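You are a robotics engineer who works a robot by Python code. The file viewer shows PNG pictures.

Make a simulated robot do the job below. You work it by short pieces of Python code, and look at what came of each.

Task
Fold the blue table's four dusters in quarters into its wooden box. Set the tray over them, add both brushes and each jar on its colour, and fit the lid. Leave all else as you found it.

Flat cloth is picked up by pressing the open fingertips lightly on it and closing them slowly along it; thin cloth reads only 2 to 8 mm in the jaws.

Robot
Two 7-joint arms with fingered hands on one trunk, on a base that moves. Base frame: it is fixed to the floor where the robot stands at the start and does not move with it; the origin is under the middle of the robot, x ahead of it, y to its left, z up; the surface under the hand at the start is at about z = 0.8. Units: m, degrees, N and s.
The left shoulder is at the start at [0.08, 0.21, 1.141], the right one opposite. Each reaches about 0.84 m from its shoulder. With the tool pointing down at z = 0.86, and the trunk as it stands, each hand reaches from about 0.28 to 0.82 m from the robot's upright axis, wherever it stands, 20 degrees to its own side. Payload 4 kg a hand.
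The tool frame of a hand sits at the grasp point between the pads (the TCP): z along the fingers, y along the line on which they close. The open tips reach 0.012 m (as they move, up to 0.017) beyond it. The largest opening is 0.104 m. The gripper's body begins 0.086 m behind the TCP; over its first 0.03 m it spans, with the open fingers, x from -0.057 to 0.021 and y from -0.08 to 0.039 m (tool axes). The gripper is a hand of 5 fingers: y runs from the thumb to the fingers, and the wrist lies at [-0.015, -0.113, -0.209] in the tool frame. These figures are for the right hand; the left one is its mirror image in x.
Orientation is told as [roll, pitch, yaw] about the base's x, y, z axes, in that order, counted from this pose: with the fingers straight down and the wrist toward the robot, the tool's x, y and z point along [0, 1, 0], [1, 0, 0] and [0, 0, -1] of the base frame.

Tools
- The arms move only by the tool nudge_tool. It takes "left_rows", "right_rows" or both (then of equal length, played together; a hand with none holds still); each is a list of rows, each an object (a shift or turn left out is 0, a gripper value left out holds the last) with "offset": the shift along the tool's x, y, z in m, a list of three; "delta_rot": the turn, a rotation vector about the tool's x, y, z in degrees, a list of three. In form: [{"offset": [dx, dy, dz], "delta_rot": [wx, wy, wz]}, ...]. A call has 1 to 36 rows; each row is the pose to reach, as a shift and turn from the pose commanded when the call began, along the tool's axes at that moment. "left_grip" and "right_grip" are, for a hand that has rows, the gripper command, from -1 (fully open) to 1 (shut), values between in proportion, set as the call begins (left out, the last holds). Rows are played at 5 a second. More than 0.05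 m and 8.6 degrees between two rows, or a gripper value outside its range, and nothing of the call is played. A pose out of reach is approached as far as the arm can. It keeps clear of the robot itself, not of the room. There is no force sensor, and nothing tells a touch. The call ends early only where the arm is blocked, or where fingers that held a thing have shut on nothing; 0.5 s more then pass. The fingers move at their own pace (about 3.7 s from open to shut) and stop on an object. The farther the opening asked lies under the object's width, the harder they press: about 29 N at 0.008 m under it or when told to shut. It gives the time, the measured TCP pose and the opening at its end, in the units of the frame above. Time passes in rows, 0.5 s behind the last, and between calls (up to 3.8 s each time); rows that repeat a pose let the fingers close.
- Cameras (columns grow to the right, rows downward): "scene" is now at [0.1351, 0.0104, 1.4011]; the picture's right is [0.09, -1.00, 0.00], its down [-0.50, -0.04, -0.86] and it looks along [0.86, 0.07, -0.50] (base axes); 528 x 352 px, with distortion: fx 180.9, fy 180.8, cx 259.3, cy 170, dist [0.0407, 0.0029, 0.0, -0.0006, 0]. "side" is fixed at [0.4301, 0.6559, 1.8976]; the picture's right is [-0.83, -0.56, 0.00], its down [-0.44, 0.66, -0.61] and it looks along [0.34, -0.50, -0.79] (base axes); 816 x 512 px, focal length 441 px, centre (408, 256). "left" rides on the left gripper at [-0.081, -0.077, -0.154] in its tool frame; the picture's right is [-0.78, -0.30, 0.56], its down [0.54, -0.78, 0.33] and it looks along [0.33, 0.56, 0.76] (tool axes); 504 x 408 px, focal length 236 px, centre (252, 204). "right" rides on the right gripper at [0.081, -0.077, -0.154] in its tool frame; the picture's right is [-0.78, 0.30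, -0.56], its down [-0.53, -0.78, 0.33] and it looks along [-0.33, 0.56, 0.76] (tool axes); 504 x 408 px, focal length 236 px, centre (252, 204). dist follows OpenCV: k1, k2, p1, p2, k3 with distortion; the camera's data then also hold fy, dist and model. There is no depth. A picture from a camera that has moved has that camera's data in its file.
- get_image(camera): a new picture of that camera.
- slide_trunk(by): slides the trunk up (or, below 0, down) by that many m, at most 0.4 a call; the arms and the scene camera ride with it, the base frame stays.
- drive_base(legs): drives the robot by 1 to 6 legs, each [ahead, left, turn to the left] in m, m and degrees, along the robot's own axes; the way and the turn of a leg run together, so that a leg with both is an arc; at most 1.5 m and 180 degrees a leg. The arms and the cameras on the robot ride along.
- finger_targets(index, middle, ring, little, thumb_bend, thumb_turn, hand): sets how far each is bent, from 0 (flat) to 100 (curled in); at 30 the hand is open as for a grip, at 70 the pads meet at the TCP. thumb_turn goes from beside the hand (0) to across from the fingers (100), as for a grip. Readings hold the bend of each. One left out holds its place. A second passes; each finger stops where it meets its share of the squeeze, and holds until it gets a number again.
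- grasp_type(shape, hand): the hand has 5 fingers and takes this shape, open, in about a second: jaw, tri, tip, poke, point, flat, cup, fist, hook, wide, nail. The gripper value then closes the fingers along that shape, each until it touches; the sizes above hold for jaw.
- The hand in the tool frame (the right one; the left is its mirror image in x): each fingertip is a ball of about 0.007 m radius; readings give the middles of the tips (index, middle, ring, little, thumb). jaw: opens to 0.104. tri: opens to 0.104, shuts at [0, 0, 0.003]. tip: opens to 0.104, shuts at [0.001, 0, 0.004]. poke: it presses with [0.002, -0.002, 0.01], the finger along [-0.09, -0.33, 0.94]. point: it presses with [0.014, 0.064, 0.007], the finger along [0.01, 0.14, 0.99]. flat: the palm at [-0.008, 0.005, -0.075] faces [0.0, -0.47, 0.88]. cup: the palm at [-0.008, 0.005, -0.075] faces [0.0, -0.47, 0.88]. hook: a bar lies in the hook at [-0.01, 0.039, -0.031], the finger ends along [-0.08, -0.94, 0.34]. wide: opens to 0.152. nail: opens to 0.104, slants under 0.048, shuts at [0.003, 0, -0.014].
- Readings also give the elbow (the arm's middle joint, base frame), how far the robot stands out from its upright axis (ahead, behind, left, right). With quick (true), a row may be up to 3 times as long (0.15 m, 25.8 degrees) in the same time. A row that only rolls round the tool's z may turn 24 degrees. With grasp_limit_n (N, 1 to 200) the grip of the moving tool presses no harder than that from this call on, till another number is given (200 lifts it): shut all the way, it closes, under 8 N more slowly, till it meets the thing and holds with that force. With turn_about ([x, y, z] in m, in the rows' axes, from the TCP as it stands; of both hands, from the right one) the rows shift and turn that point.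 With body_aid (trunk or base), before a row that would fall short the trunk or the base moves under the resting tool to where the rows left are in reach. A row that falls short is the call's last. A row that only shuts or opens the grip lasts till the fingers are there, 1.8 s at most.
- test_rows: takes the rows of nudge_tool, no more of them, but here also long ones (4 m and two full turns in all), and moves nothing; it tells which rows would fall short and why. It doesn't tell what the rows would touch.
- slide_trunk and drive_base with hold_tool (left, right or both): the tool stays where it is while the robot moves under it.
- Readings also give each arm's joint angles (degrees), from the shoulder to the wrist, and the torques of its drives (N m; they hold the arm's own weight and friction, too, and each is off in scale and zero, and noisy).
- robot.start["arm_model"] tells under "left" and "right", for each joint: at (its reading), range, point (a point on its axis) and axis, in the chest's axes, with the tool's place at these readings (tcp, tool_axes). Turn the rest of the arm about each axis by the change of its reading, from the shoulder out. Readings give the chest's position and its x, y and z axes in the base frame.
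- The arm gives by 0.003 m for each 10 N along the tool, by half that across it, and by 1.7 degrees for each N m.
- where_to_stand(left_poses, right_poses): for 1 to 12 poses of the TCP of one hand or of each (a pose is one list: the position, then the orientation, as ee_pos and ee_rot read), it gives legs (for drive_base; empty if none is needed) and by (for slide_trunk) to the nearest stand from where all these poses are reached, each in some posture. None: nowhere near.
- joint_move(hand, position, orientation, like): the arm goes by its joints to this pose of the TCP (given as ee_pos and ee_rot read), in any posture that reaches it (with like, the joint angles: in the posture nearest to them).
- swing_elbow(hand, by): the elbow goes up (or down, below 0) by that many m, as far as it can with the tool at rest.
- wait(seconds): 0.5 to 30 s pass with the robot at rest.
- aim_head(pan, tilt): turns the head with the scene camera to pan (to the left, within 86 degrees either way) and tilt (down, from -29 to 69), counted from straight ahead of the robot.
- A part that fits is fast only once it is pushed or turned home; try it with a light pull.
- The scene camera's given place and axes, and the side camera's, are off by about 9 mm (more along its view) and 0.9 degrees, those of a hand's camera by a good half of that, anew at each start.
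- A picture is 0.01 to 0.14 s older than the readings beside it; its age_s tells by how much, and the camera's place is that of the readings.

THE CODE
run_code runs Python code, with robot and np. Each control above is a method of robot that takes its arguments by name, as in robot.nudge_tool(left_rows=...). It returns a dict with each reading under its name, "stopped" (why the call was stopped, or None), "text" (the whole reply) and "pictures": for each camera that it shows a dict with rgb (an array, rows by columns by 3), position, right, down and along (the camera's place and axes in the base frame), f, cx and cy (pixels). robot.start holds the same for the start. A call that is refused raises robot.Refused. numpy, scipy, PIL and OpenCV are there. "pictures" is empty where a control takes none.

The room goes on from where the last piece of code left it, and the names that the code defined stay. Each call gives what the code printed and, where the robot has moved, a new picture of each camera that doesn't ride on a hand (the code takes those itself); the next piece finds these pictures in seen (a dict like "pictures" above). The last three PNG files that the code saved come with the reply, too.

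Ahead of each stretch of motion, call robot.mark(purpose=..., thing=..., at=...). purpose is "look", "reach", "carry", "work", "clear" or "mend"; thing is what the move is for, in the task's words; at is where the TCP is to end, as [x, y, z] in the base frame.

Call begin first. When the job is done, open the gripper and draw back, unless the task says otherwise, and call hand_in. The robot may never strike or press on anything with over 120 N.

Request:
begin()

```text
The code runs in /workdir/runs/start0.
t: 0.0
left_ee_pos: [0.5281, 0.289, 1.0678]
left_ee_rot: [-0.1, 0.1, 0.0]
left_gripper_width: 0.1036
left_shape: jaw
left_bend: [30.0, 30.0, 30.0, 30.0, 30.0, 97.0]
left_fingertips: [[-0.006, 0.0577, 0.0021], [0.0113, 0.0592, 0.0044], [0.0278, 0.0598, -0.0002], [0.0423, 0.0568, -0.0183], [0.0009, -0.0595, 0.002]]
left_joint angles: [55.1, 83.1, -52.5, 96.3, 64.5, -96.5, 28.9]
left_joint torques: [1.69, 12.93, 4.98, 0.9, -0.39, 0.91, 0.03]
left_elbow: [0.236, 0.462, 1.093]
right_ee_pos: [0.5663, -0.1723, 0.9882]
right_ee_rot: [-0.1, 0.1, 0.0]
right_gripper_width: 0.1036
right_shape: jaw
right_bend: [30.0, 30.0, 30.0, 30.0, 30.0, 97.0]
right_fingertips: [[0.0063, 0.0578, 0.0029], [-0.0108, 0.0591, 0.0035], [-0.0277, 0.059, -0.0003], [-0.0431, 0.0569, -0.0189], [0.0007, -0.0589, 0.0012]]
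right_joint angles: [-36.6, 63.7, 47.1, 95.3, -38.2, -98.6, -27.5]
right_joint torques: [0.23, 12.48, -4.31, 2.19, 0.29, 0.75, -0.06]
right_elbow: [0.282, -0.042, 0.996]
trunk travel left (down, up): [-0.516, 0.324]
robot x, y, heading: [0.0012, 0.0005, -0.3]
stands out: [0.64, 0.27, 0.54, 0.3]
chest position: [0.0033, 0.0013, 1.1414]
chest axes: [[1.0, 0.0, -0.0028], [0.0, 1.0, -0.0011], [0.0028, 0.0011, 1.0]]
head pan, tilt: [5.0, 30.1]
at 0 s; pictures: scene, side
```

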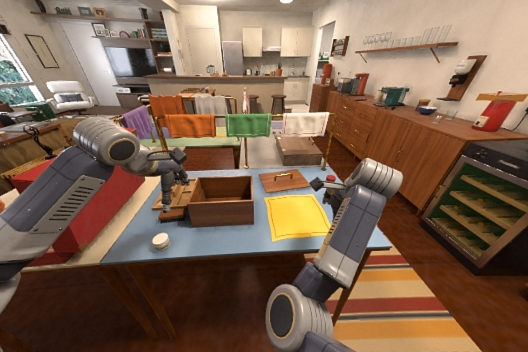

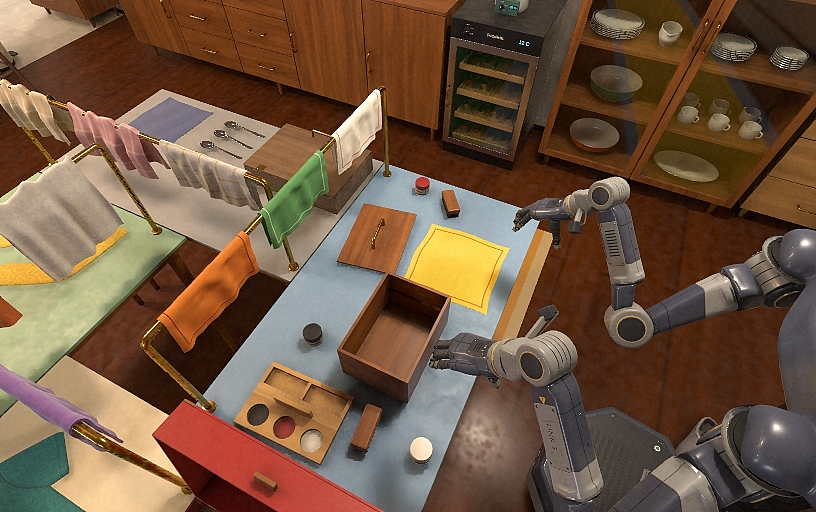

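```python
import numpy as np, cv2, json
from PIL import Image
print(robot.start.keys())
for k,v in robot.start['pictures'].items():
    print(k,{a:(b if a!='rgb' else b.shape) for a,b in v.items()})
print(json.dumps(robot.start['arm_model']))
def save(p,name,s=2,crop=None):
    im=p['rgb'] if isinstance(p,dict) else p
    if crop is not None:
        im=im[crop[1]:crop[3],crop[0]:crop[2]]
    im=cv2.resize(np.ascontiguousarray(im),None,fx=s,fy=s,interpolation=cv2.INTER_CUBIC)
    Image.fromarray(im).save(name)
S0=robot.start['pictures']
save(S0['side'],'side.png',3,(130,70,570,512))
save(S0['scene'],'scene.png',4,(90,90,410,290))
r=robot.get_image(camera='left'); L0=r['pictures']['left']
r=robot.get_image(camera='right'); R0=r['pictures']['right']
print(r['text'])
save(np.hstack([L0['rgb'],R0['rgb']]),'hands.png',2)
```

```text
dict_keys(['stopped', 'text', 't', 'left_ee_pos', 'left_ee_rot', 'left_gripper_width', 'left_shape', 'left_bend', 'left_fingertips', 'left_joint angles', 'left_joint torques', 'left_elbow', 'right_ee_pos', 'right_ee_rot', 'right_gripper_width', 'right_shape', 'right_bend', 'right_fingertips', 'right_joint angles', 'right_joint torques', 'right_elbow', 'trunk travel left (down, up)', 'robot x, y, heading', 'stands out', 'chest position', 'chest axes', 'head pan, tilt', 'pictures', 'arm_model'])
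scene {'position': array([0.1351, 0.0104, 1.4011]), 'right': array([ 8.740e-02, -9.962e-01,  9.000e-04]), 'down': array([-0.5021, -0.0448, -0.8636]), 'along': array([ 0.8604,  0.075 , -0.5041]), 'f': 180.9, 'cx': 259.3, 'cy': 170.0, 'fy': 180.8, 'dist': array([ 0.0407,  0.0029,  0.    , -0.0006,  0.    ]), 'model': 'radial', 'age_s': 0.036, 'rgb': (352, 528, 3)}
right {'position': array([ 0.4898, -0.0903,  1.142 ]), 'right': array([ 0.2957, -0.7758,  0.5573]), 'down': array([-0.777 , -0.5347, -0.3322]), 'along': array([ 0.5558, -0.3348, -0.7609]), 'f': 235.6, 'cx': 252.0, 'cy': 204.0, 'age_s': 0.021, 'rgb': (408, 504, 3)}
left {'position': array([0.4502, 0.2086, 1.2221]), 'right': array([-0.2968, -0.7759, -0.5566]), 'down': array([-0.7768,  0.5352, -0.3319]), 'along': array([ 0.5554,  0.3338, -0.7616]), 'f': 235.6, 'cx': 252.0, 'cy': 204.0, 'age_s': 0.042, 'rgb': (408, 504, 3)}
side {'position': array([0.4301, 0.6559, 1.8976]), 'right': array([-0.8295, -0.5585,  0.    ]), 'down': array([-0.4433,  0.6584, -0.6083]), 'along': array([ 0.3397, -0.5045, -0.7937]), 'f': 441.0, 'cx': 408.0, 'cy': 256.0, 'age_s': 0.111, 'rgb': (512, 816, 3)}
{"left": {"at": [55.15, 83.13, -52.47, 96.29, 64.54, -96.48, 28.89], "range": [[-107.0, 107.0], [-66.0, 124.0], [-147.0, 147.0], [2.0, 147.0], [-164.0, 164.0], [-115.0, 115.0], [-172.0, 172.0]], "point": [[0.0766, 0.2086, 0.0706], [0.0767, 0.2087, 0.0006], [0.1278, 0.2821, -0.01], [0.2332, 0.4611, -0.0467], [0.2804, 0.3996, 0.0134], [0.4078, 0.3014, 0.1389], [0.4501, 0.3015, 0.0832]], "axis": [[-0.0028, -0.0011, 1.0], [0.8206, -0.5715, 0.0017], [-0.5677, -0.8149, 0.1171], [0.4479, -0.4251, -0.7866], [-0.6244, 0.481, -0.6155], [-0.3852, -0.8751, -0.293], [-0.6047, -0.0005, 0.7965]], "slides": [false, false, false, false, false, false, false],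 "tcp": [0.522, 0.2866, -0.0699], "tool_axes": [[0.0005, 1.0, 0.001], [1.0, -0.0005, 0.0036], [0.0036, 0.001, -1.0]]}, "right": {"at": [-36.57, 63.72, 47.08, 95.28, -38.24, -98.62, -27.48], "range": [[-107.0, 107.0], [-66.0, 124.0], [-147.0, 147.0], [2.0, 147.0], [-164.0, 164.0], [-115.0, 115.0], [-172.0, 172.0]], "point": [[0.0766, -0.2114, 0.0701], [0.0768, -0.2113, 0.0001], [0.1417, -0.1632, -0.0395], [0.2796, -0.0427, -0.1442], [0.3223, -0.0964, -0.0741], [0.4462, -0.1895, 0.0585], [0.4886, -0.1895, 0.0027]], "axis": [[0.0028, 0.0011, -1.0], [0.5958, -0.8031, 0.0008], [0.7214, 0.5348, -0.4401], [0.1473, -0.7394, -0.657], [0.6074, -0.4566, 0.65], [-0.3675, -0.887, -0.2796], [0.6053, 0.0002, -0.796]], "slides": [false, false, false, false, false, false, false], "tcp": [0.5606, -0.1745, -0.1503], "tool_axes": [[0.0002, 1.0, 0.0004], [1.0, -0.0002, 0.0044], [0.0044, 0.0004, -1.0]]}}
taken
at 0 s; pictures: side.png, scene.png
```

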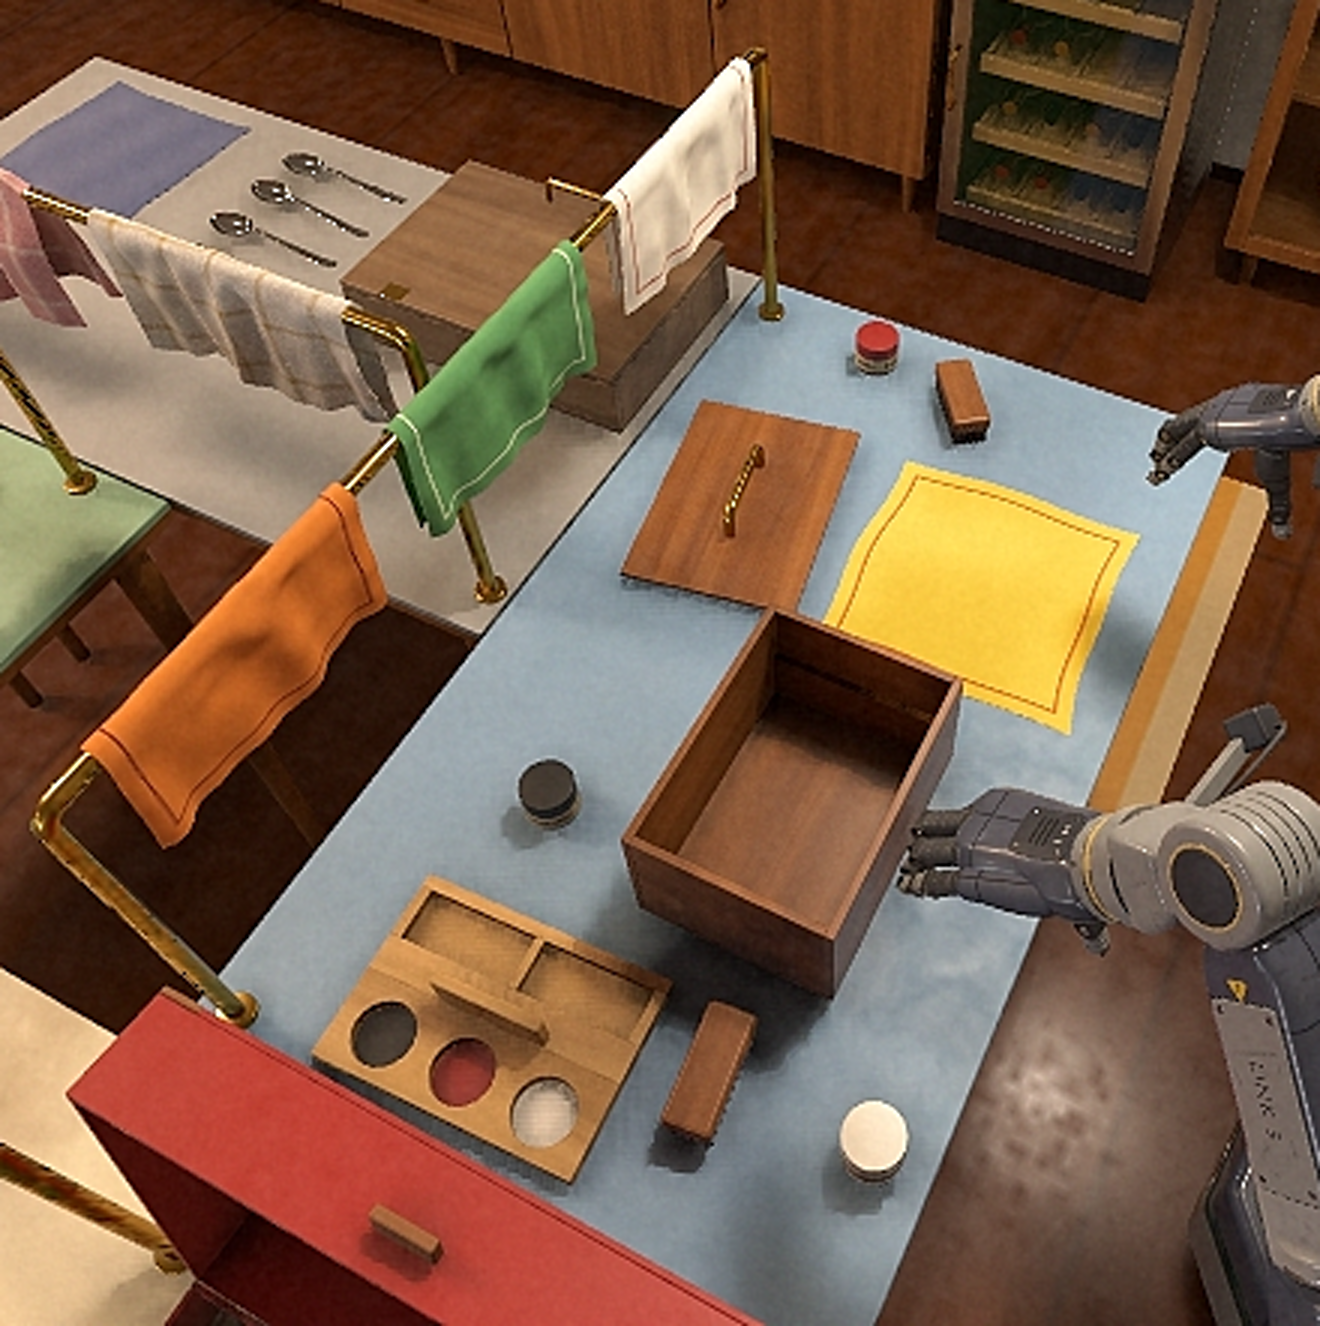

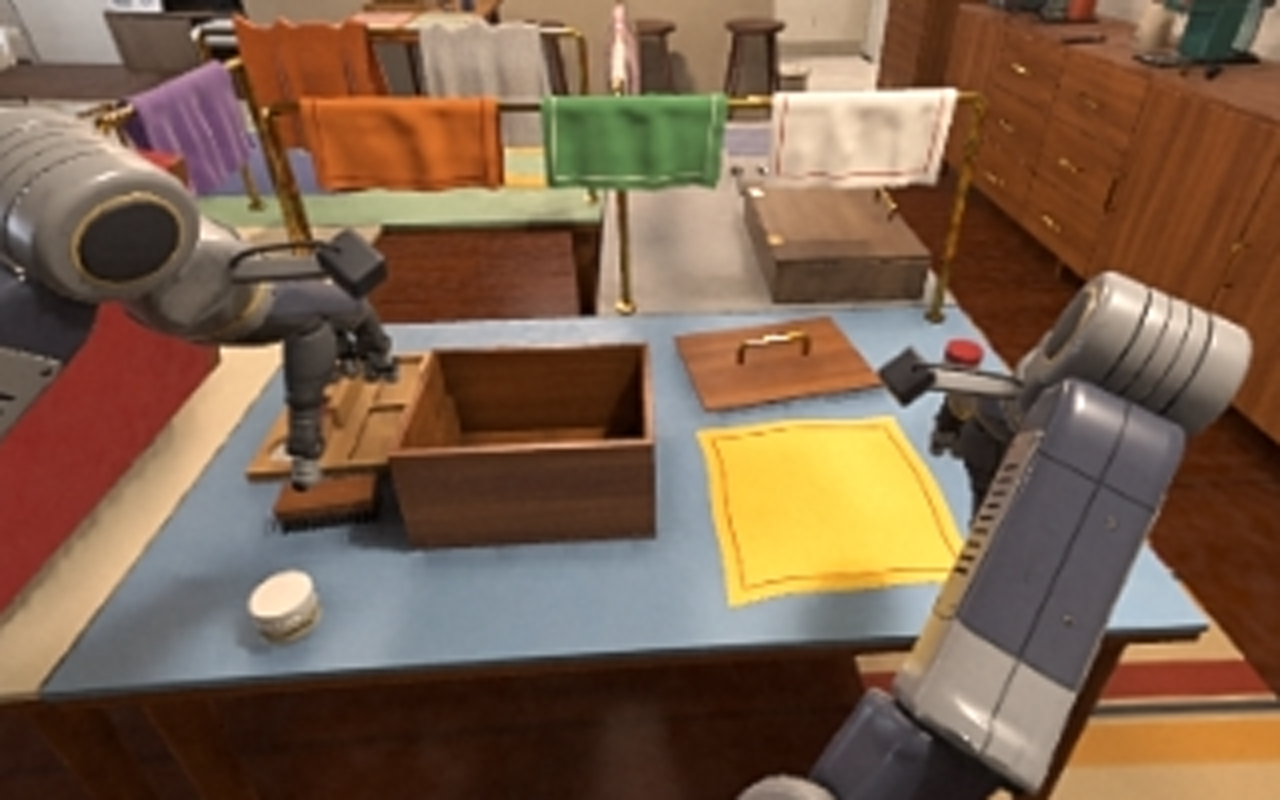

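View /workdir/runs/start0/hands.png

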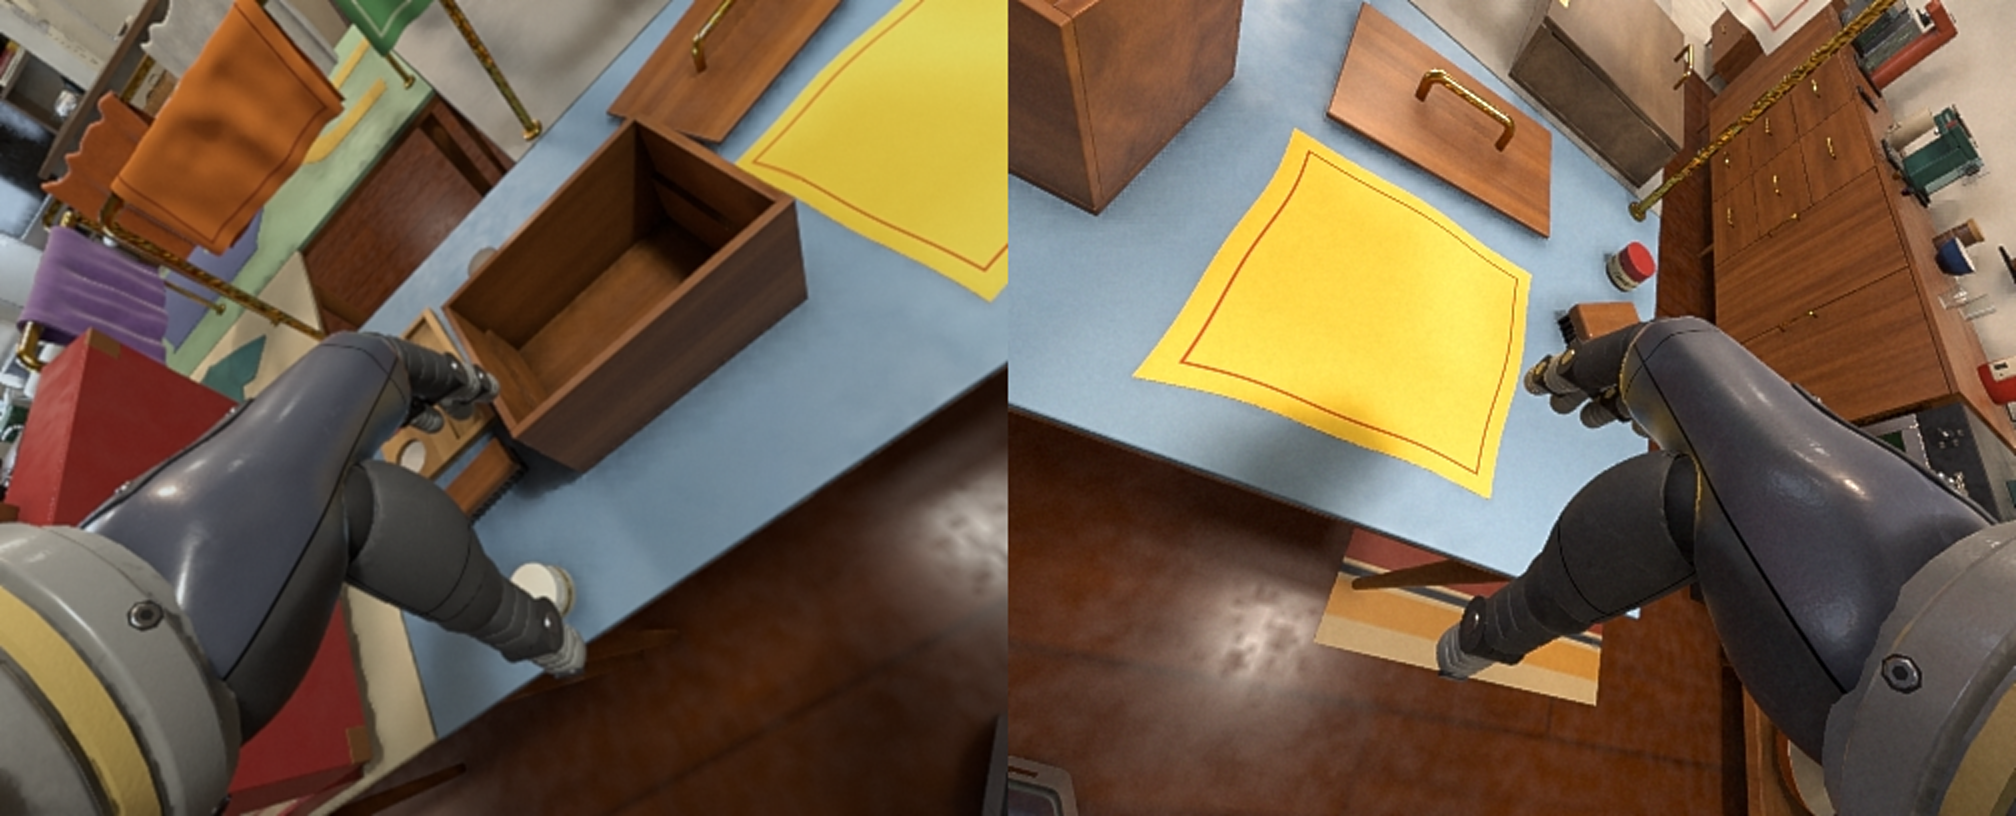

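```python
from scipy.spatial.transform import Rotation as Rot
from scipy.optimize import least_squares
from PIL import ImageDraw
def camR(p): return np.array([p['right'],p['down'],p['along']],float).T
def proj(p,X):
    X=np.atleast_2d(np.array(X,float))
    c=(X-np.array(p['position']))@camR(p)
    x=c[:,0]/c[:,2]; y=c[:,1]/c[:,2]
    if 'dist' in p and p['dist'] is not None:
        k1,k2,p1,p2,k3=p['dist']; r2=x*x+y*y
        f=1+k1*r2+k2*r2**2+k3*r2**3
        x,y=x*f+2*p1*x*y+p2*(r2+2*x*x), y*f+p1*(r2+2*y*y)+2*p2*x*y
    return np.stack([p['f']*x+p['cx'],p.get('fy',p['f'])*y+p['cy']],1)
def ray(p,uv):
    x=(uv[0]-p['cx'])/p['f']; y=(uv[1]-p['cy'])/p.get('fy',p['f'])
    if 'dist' in p and p['dist'] is not None:
        k1,k2,p1,p2,k3=p['dist']; x0,y0=x,y
        for _ in range(20):
            r2=x*x+y*y; f=1+k1*r2+k2*r2**2+k3*r2**3
            x,y=(x0-2*p1*x*y-p2*(r2+2*x*x))/f,(y0-p1*(r2+2*y*y)-2*p2*x*y)/f
    d=camR(p)@np.array([x,y,1.]); return np.array(p['position'],float),d/np.linalg.norm(d)
def onz(p,uv,z):
    o,d=ray(p,uv); return o+d*(z-o[2])/d[2]
def tri(obs):
    A=np.zeros((3,3));b=np.zeros(3)
    for p,uv in obs:
        o,d=ray(p,uv); M=np.eye(3)-np.outer(d,d); A+=M;b+=M@o
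    X=np.linalg.solve(A,b)
    return X,[np.round(proj(p,X)[0]-uv,1).tolist() for p,uv in obs]
def crop(p,box,s=6,step=10,pts=None,gamma=1.0):
    im=p['rgb'] if isinstance(p,dict) else p
    x0,y0,x1,y1=box
    c=np.ascontiguousarray(im[y0:y1,x0:x1])
    if gamma!=1: c=(255*(c/255.)**gamma).astype(np.uint8)
    c=cv2.resize(c,None,fx=s,fy=s,interpolation=cv2.INTER_CUBIC)
    I=Image.fromarray(c); d=ImageDraw.Draw(I)
    # coordinates: pixel i covers [i,i+1]
    for x in range((x0//step+1)*step,x1,step):
        d.line([((x-x0)*s,0),((x-x0)*s,6)],fill=(0,255,255)); d.text(((x-x0)*s-8,7),str(x),fill=(0,255,255))
    for y in range((y0//step+1)*step,y1,step):
        d.line([(0,(y-y0)*s),(6,(y-y0)*s)],fill=(0,255,255)); d.text((8,(y-y0)*s-5),str(y),fill=(0,255,255))
    if pts is not None:
        for q in pts:
            u,v=(q[0]-x0)*s,(q[1]-y0)*s
            d.ellipse([u-2,v-2,u+2,v+2],outline=(255,0,255))
    return I
SC0,SD0=S0['scene'],S0['side']
crop(SD0,(320,150,550,410),5,20).save('a.png')
crop(SC0,(140,155,340,265),8,10).save('b.png')
```

```text
at 0 s; pictures: a.png, b.png
```

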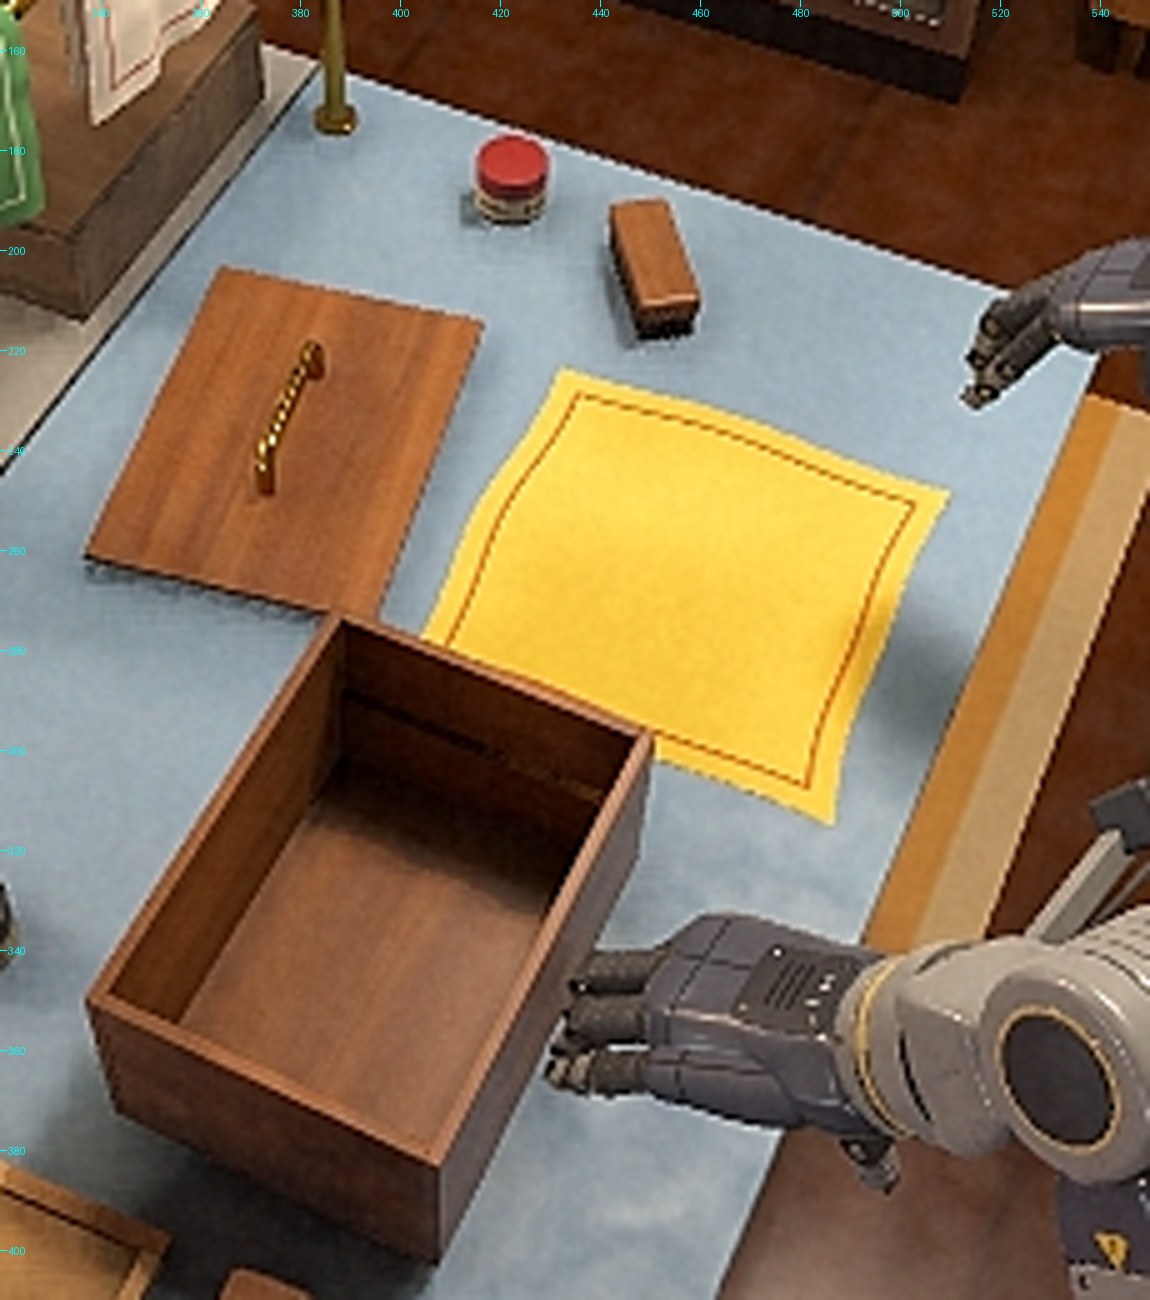

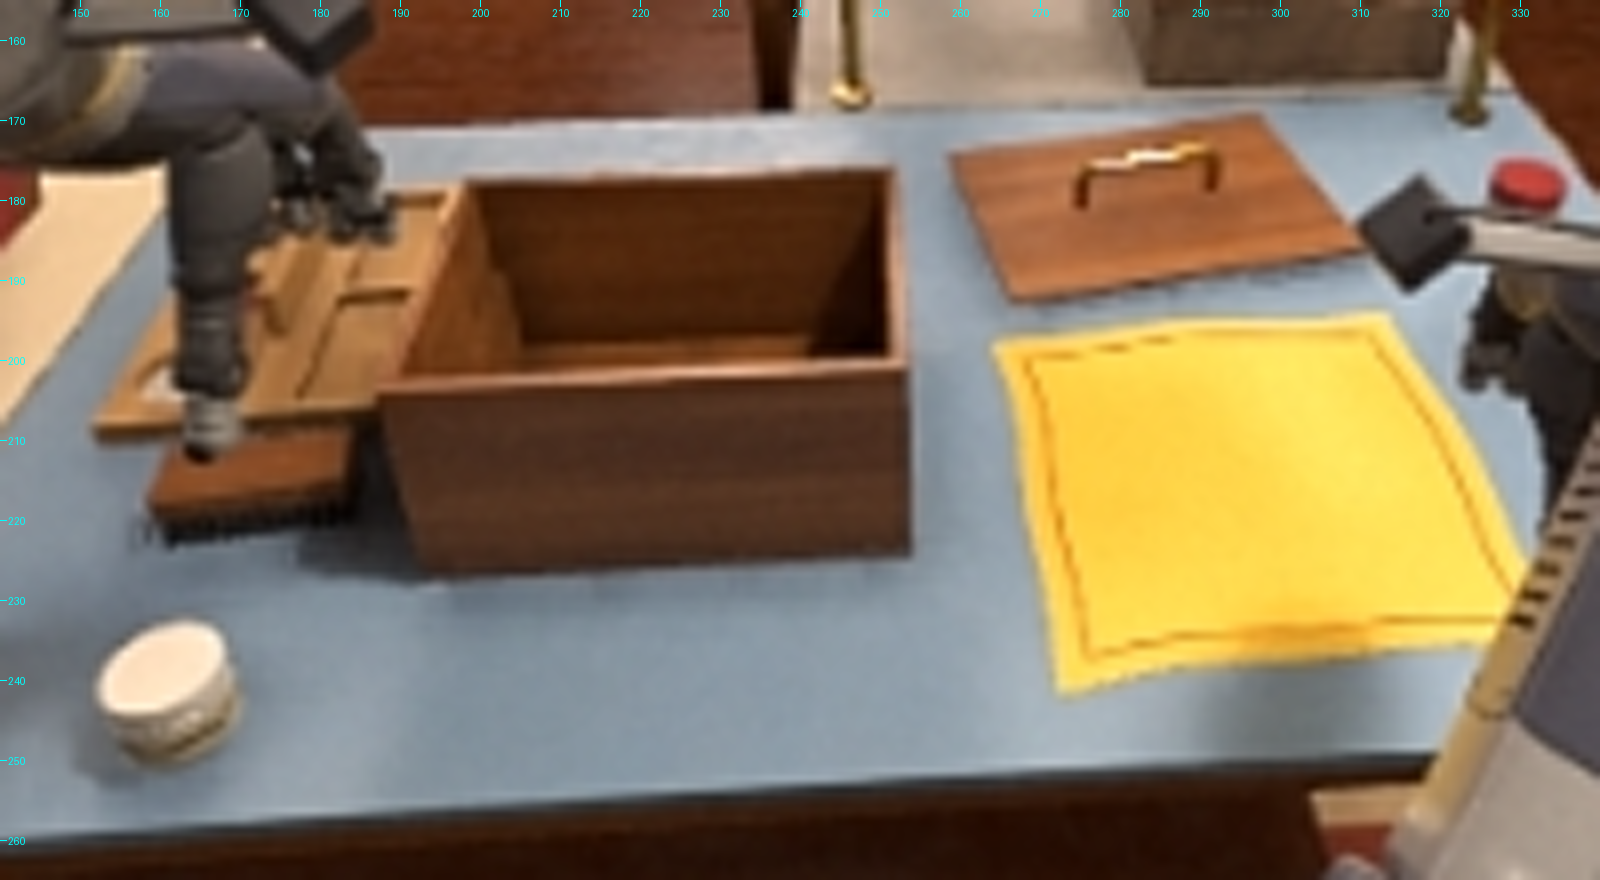

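```python
crop(L0,(180,0,504,330),4,20,gamma=0.8).save('a.png')
crop(R0,(0,0,360,270),4,20,gamma=0.8).save('b.png')
crop(SD0,(190,310,450,490),6,20,gamma=0.9).save('c.png')
```

```text
at 0 s; pictures: a.png, b.png, c.png
```

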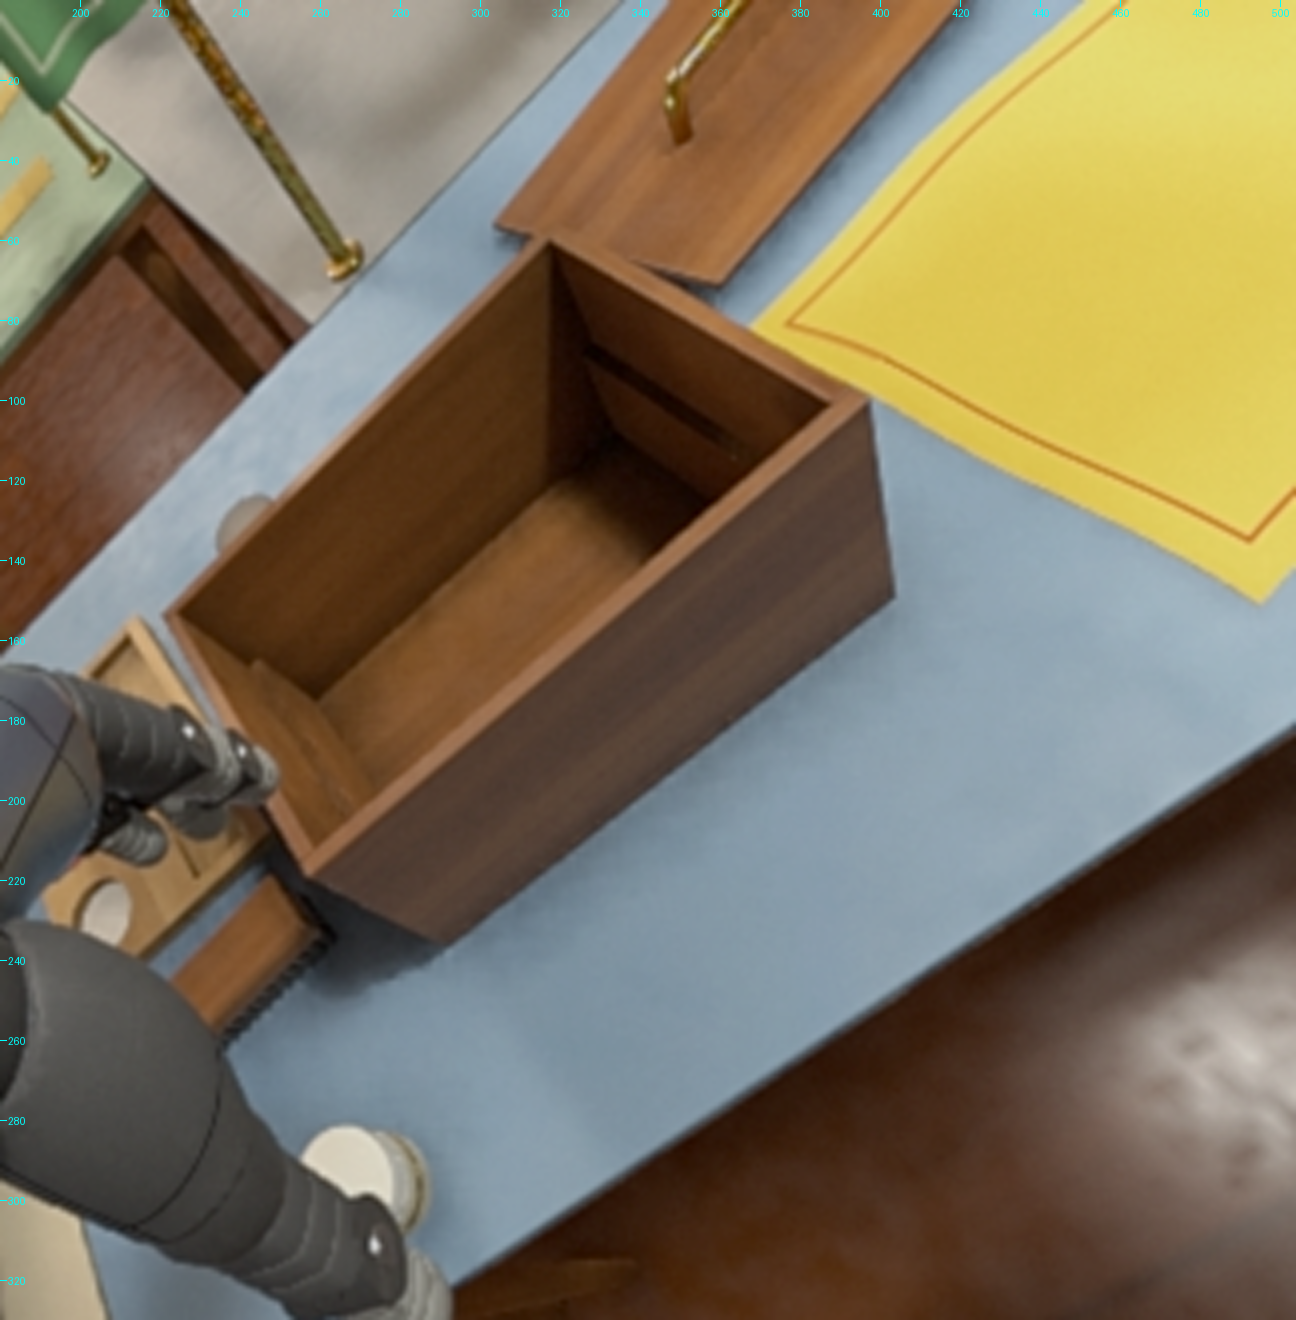

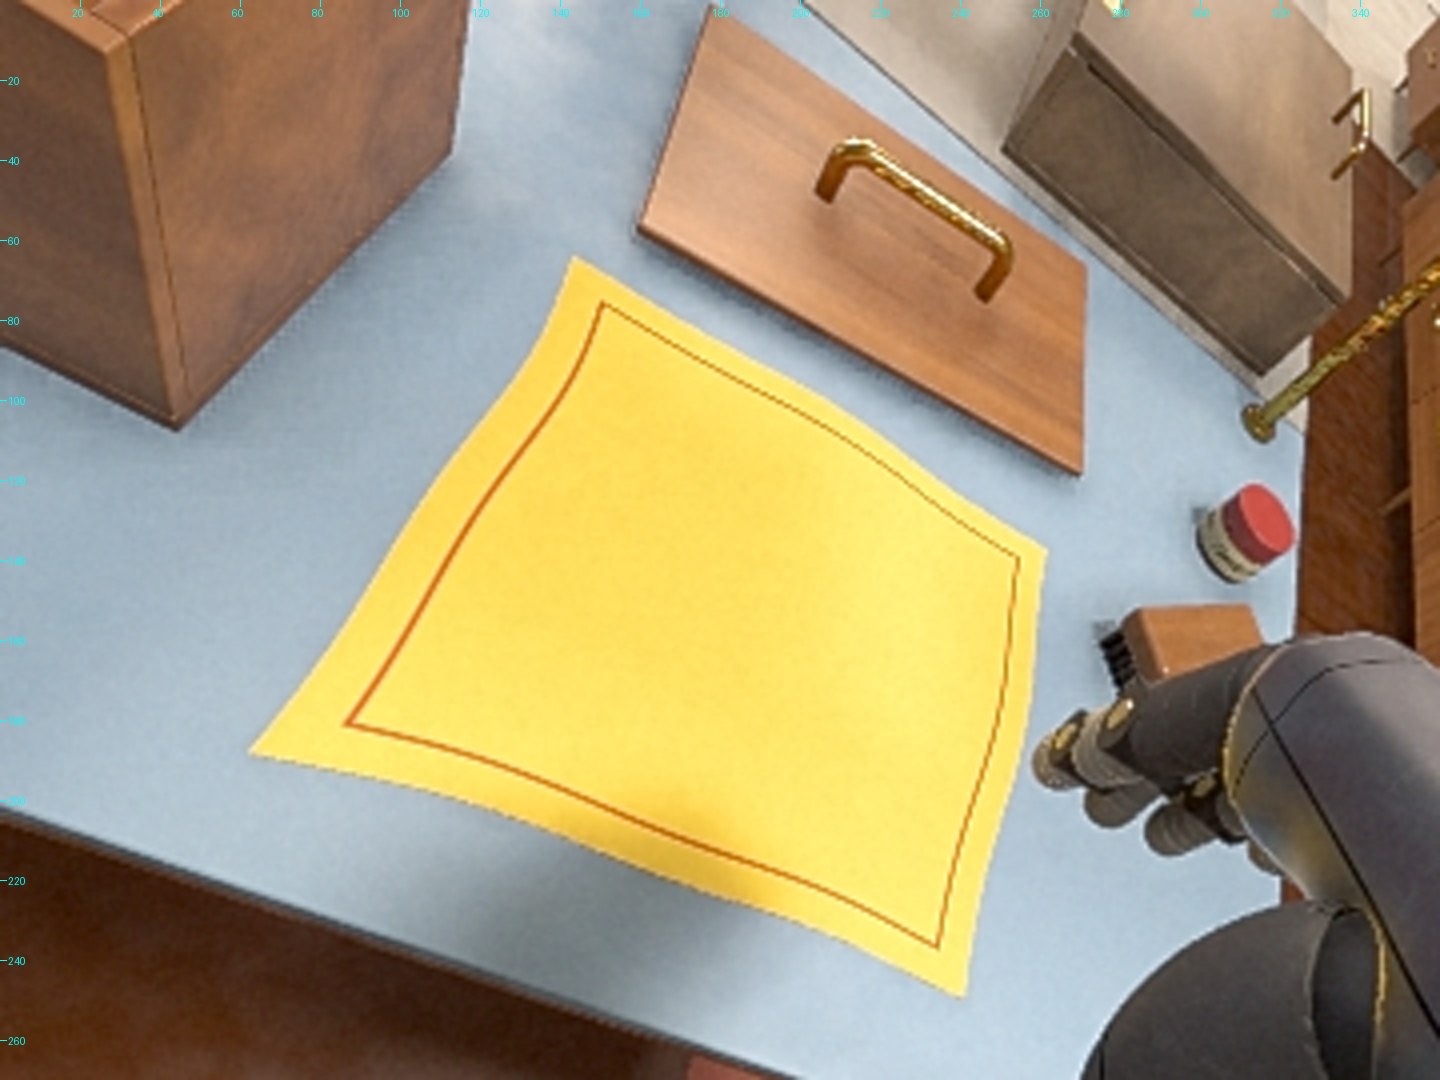

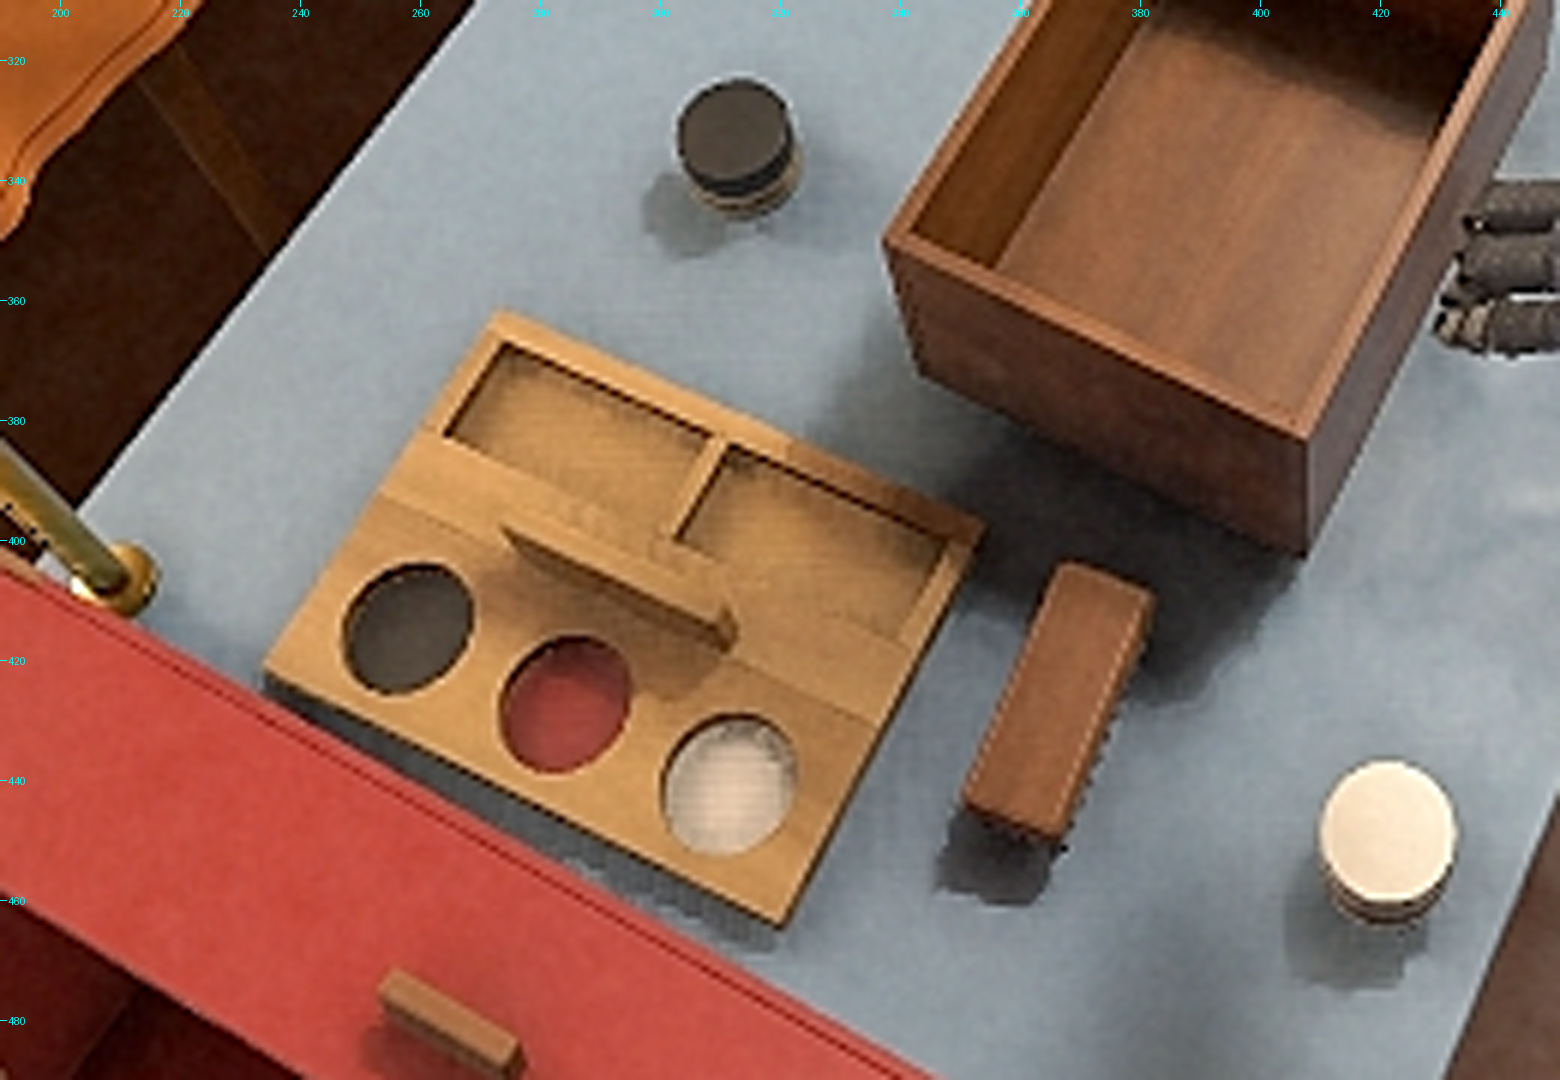

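```python
OBS={
'side':{'bFR':(387.0,272.4),'bNR':(450.8,296.8),'bNL':(408,383.4),'bFL':(337,350),'b0NL':(407.6,402.8),'b0FL':(343.4,372),'b0NR':(448,321.6),
 'lFR':(364,203.2),'lNR':(417,214.6),'lFL':(337,261),'yFR':(432.4,223.6),'yNR':(510,248.4),'yNL':(486.6,315.2),'yiFR':(435.8,228.8),'yiNR':(502.8,250.8),'yiNL':(481.6,307.2),'postR':(387,174),'gpost':(293.3,266.5),'tFR':(273.3,361.3),'tNL':(320.3,464.3)},
'scene':{'bFR':(251.9,176),'bNR':(253.5,200.75),'bNL':(187.25,204.25),'bFL':(196.5,177.9),'b0NL':(192.75,227.25),'b0NR':(254,224.4),'lFL':(258.4,174.4),'lFR':(297.5,169.1),'lNL':(266.5,192.25),
 'yFL':(264,197.9),'yFR':(313.1,194.1),'yNL':(272.5,242.1),'yiFL':(268.4,200),'yiFR':(311.5,196.5),'yiNL':(276.1,237.25),'postR':(323.5,169.4),'gpost':(246.25,166.9),'tNL':(151.5,208.2)},
'left':{'bFR':(316.25,57),'bNR':(397.5,99.25),'bNL':(257.25,219.5),'bFL':(220.75,153.25),'b0NR':(403.75,149.25),'b0NL':(290.75,236.5),'lFL':(303.5,56),'lNL':(360.5,70.25),'yiFL':(376.75,80.75),'yiNL':(492.5,135.25),'yNL':(495.5,151.25),'gpost':(266.25,65),'tFR':(214.25,154.25)},
'right':{'bNR':(26.75,13.5),'b0NR':(44.25,108),'b0FR':(113,38),'lFL':(178,0.75),'lNL':(160,56.5),'lNR':(270.75,117.5),'lFR':(272,66.25),'yFL':(143.5,64),'yFR':(262,137.5),'yNR':(241.25,249.5),'yNL':(61.75,188.25),'yiFL':(150.75,75.5),'yiFR':(254.75,139.5),'yiNR':(234.5,236.75),'yiNL':(86.75,181),'postR':(315,105.5)}}
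C0={'side':SD0,'scene':SC0,'left':L0,'right':R0}
def adj(p,c):
    q=dict(p); R=camR(p); R2=R@Rot.from_rotvec(c[3:]).as_matrix()
    q['position']=np.array(p['position'])+R@c[:3]; q['right'],q['down'],q['along']=R2.T
    return q
names=sorted({n for o in OBS.values() for n in o if sum(n in o2 for o2 in OBS.values())>1})
X0={n:tri([(C0[c],OBS[c][n]) for c in OBS if n in OBS[c]]) for n in names}
for n in names: print(n,X0[n][0].round(3),X0[n][1])
cams=list(C0)
def res(v):
    r=[]; P={n:v[25+3*i:28+3*i] for i,n in enumerate(names)}
    for i,c in enumerate(cams):
        cc=v[6*i:6*i+6]; q=adj(C0[c],cc)
        k=1 if c in('side','scene') else 0.55
        r+=list(cc[:3]/(k*np.array([.005,.005,.008])))+list(cc[3:]/(k*np.radians(.55)))
        for n,uv in OBS[c].items():
            if n in P: r+=list((proj(q,P[n])[0]-uv)/0.4)
    zt=v[24]
    for n in names:
        if n[0]=='y': r.append((P[n][2]-zt-0.002)/0.001)
        if n[:2]=='b0': r.append((P[n][2]-zt)/0.001)
    for g in (['bFR','bNR','bNL','bFL'],['lFR','lNR','lNL','lFL']):
        m=np.mean([P[n][2] for n in g]); r+=[(P[n][2]-m)/0.0005 for n in g]
    for n in ['NL','NR']: r+=list((P['b'+n][:2]-P['b0'+n][:2])/0.0005)
    return np.array(r)
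v0=np.concatenate([np.zeros(24),[0.8]]+[X0[n][0] for n in names])
sol=least_squares(res,v0,loss='soft_l1'); v=sol.x
CORR={c:v[6*i:6*i+6].copy() for i,c in enumerate(cams)}
print('cost',sol.cost,len(sol.fun),'zt',v[24])
for c in cams: print(c,(CORR[c][:3]*1000).round(1),np.degrees(CORR[c][3:]).round(2))
P={n:v[25+3*i:28+3*i] for i,n in enumerate(names)}
for n in names: print(n,P[n].round(4),[(proj(adj(C0[c],CORR[c]),P[n])[0]-OBS[c][n]).round(1).tolist() for c in cams if n in OBS[c]])
crop(SD0,(130,75,410,365),5,20).save('a.png')
crop(SC0,(145,100,345,175),8,10).save('b.png')
crop(L0,(0,0,260,200),5,20).save('c.png')
```

```text
b0NL [0.643 0.339 0.803] [[0.5, -1.4], [-1.4, 1.8], [-1.4, -2.9]]
b0NR [0.678 0.086 0.8  ] [[-0.1, -1.0], [-1.3, 2.4], [0.2, -4.8], [-1.0, -1.7]]
bFL [0.827 0.367 0.928] [[0.5, 0.1], [0.3, 1.6], [-3.4, -2.5]]
bFR [0.863 0.115 0.927] [[-0.2, -0.9], [-1.1, 2.0], [-0.7, -5.4]]
bNL [0.642 0.338 0.928] [[0.6, -1.3], [-1.7, 2.0], [-1.5, -4.4]]
bNR [0.68  0.086 0.928] [[0.2, -0.8], [-1.3, 2.6], [-0.7, -6.5], [0.4, -2.0]]
gpost [1.169 0.189 0.802] [[0.2, -0.3], [-0.1, 1.7], [-2.3, -3.0]]
lFL [1.068 0.1   0.809] [[0.1, -0.8], [-0.4, 1.9], [-2.0, -4.2], [-0.6, 0.1]]
lFR [ 1.149 -0.144  0.816] [[0.1, -2.0], [-0.3, 1.4], [0.3, -2.0]]
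lNL [0.888 0.041 0.813] [[-0.5, 2.3], [-0.9, -5.3], [-0.0, -1.4]]
lNR [ 0.97 -0.2   0.81] [[0.1, -0.7], [-1.0, 0.1]]
postR [ 1.173 -0.312  0.809] [[0.3, -1.8], [-0.1, 1.3], [-0.1, -2.0]]
tFR [0.998 0.451 0.796] [[0.2, 1.6], [0.0, -1.4]]
tNL [0.732 0.569 0.815] [[-0.8, -3.2], [-1.5, 1.1]]
yFL [0.846 0.047 0.818] [[0.2, 1.0], [0.8, -3.4]]
yFR [ 0.909 -0.203  0.806] [[0.3, -1.8], [-0.4, 1.7], [0.6, -2.4]]
yNL [0.598 0.005 0.799] [[0.0, -1.1], [-1.6, 2.6], [1.2, -5.4], [-0.2, -1.6]]
yNR [ 0.65  -0.255  0.792] [[-0.1, -0.2], [-0.5, 0.2]]
yiFL [0.847 0.031 0.8  ] [[-1.0, 1.8], [-0.2, -5.1], [0.3, -0.2]]
yiFR [ 0.888 -0.19   0.806] [[0.3, -1.9], [-0.7, 1.7], [0.8, -2.2]]
yiNL [ 0.621 -0.009  0.799] [[0.1, -0.7], [-1.4, 2.5], [1.1, -5.9], [-0.2, -1.6]]
yiNR [ 0.665 -0.235  0.79 ] [[-0.1, -0.3], [-0.5, 0.2]]
cost 24.73141201127012 176 zt 0.7953283473665878
side [-0.7  2.8  2.1] [ 0.14  0.15 -0.05]
scene [-5.1  4.6 -4.9] [-0.53  0.12  0.29]
left [-0.6 -3.2 -6. ] [ 0.08 -0.12 -0.12]
right [-0.2  0.4  2.1] [-0.07 -0.25 -0.12]
b0NL [0.6413 0.3395 0.7972] [[0.0, 0.2], [0.3, 0.1], [0.4, 0.3]]
b0NR [0.6773 0.0848 0.7955] [[-0.6, 0.0], [0.0, 0.1], [0.1, -0.1], [-0.0, 0.0]]
bFL [0.8263 0.3652 0.9257] [[0.2, 0.0], [1.9, -0.2], [-0.4, 0.0]]
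bFR [0.8611 0.1147 0.9259] [[-0.4, -0.2], [-0.3, -0.1], [0.5, 0.2]]
bNL [0.6409 0.3393 0.9256] [[-0.1, 0.1], [-0.3, -0.1], [-0.1, -0.7]]
bNR [0.6774 0.0848 0.926 ] [[0.3, -0.0], [0.0, 0.4], [-0.2, 0.1], [0.1, 0.0]]
gpost [1.1684 0.1861 0.7982] [[0.0, 0.0], [0.7, -0.1], [-0.1, 0.1]]
lFL [1.0643 0.0991 0.8082] [[0.3, -0.0], [0.1, -0.1], [-0.4, -0.2], [-0.1, 0.0]]
lFR [ 1.1463 -0.1445  0.8082] [[0.2, -0.1], [-0.1, 0.1], [0.0, -0.2]]
lNL [0.8868 0.0403 0.8084] [[0.2, 0.4], [-0.1, 0.2], [0.2, -0.1]]
lNR [ 0.9678 -0.2004  0.8085] [[-0.3, -0.0], [-0.1, 0.2]]
postR [ 1.1725 -0.3152  0.8002] [[0.0, -0.1], [0.2, -0.2], [-0.2, -0.0]]
tFR [0.9933 0.4486 0.8053] [[0.1, 0.5], [0.0, -0.7]]
tNL [0.7261 0.5699 0.8094] [[-0.1, -0.2], [-0.4, 0.4]]
yFL [0.8561 0.0522 0.7973] [[0.1, 0.0], [-0.0, -0.0]]
yFR [ 0.9075 -0.2043  0.7972] [[0.1, 0.0], [0.1, 0.2], [0.1, -0.1]]
yNL [0.5955 0.0044 0.7967] [[-0.0, -0.3], [-0.2, -0.2], [0.1, 0.0], [-0.1, 0.0]]
yNR [ 0.6472 -0.252   0.7975] [[-0.2, 0.1], [0.0, 0.1]]
yiFL [0.8444 0.0313 0.7974] [[-0.4, -0.4], [0.1, 0.1], [0.1, 0.1]]
yiFR [ 0.8864 -0.1912  0.7974] [[-0.0, -0.1], [-0.2, 0.2], [0.1, 0.0]]
yiNL [ 0.6191 -0.0099  0.7967] [[0.0, 0.1], [-0.1, -0.2], [0.1, -0.2], [-0.1, -0.0]]
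yiNR [ 0.6613 -0.2316  0.7972] [[0.1, -0.0], [-0.0, -0.1]]
at 0 s; pictures: a.png, b.png, c.png
```

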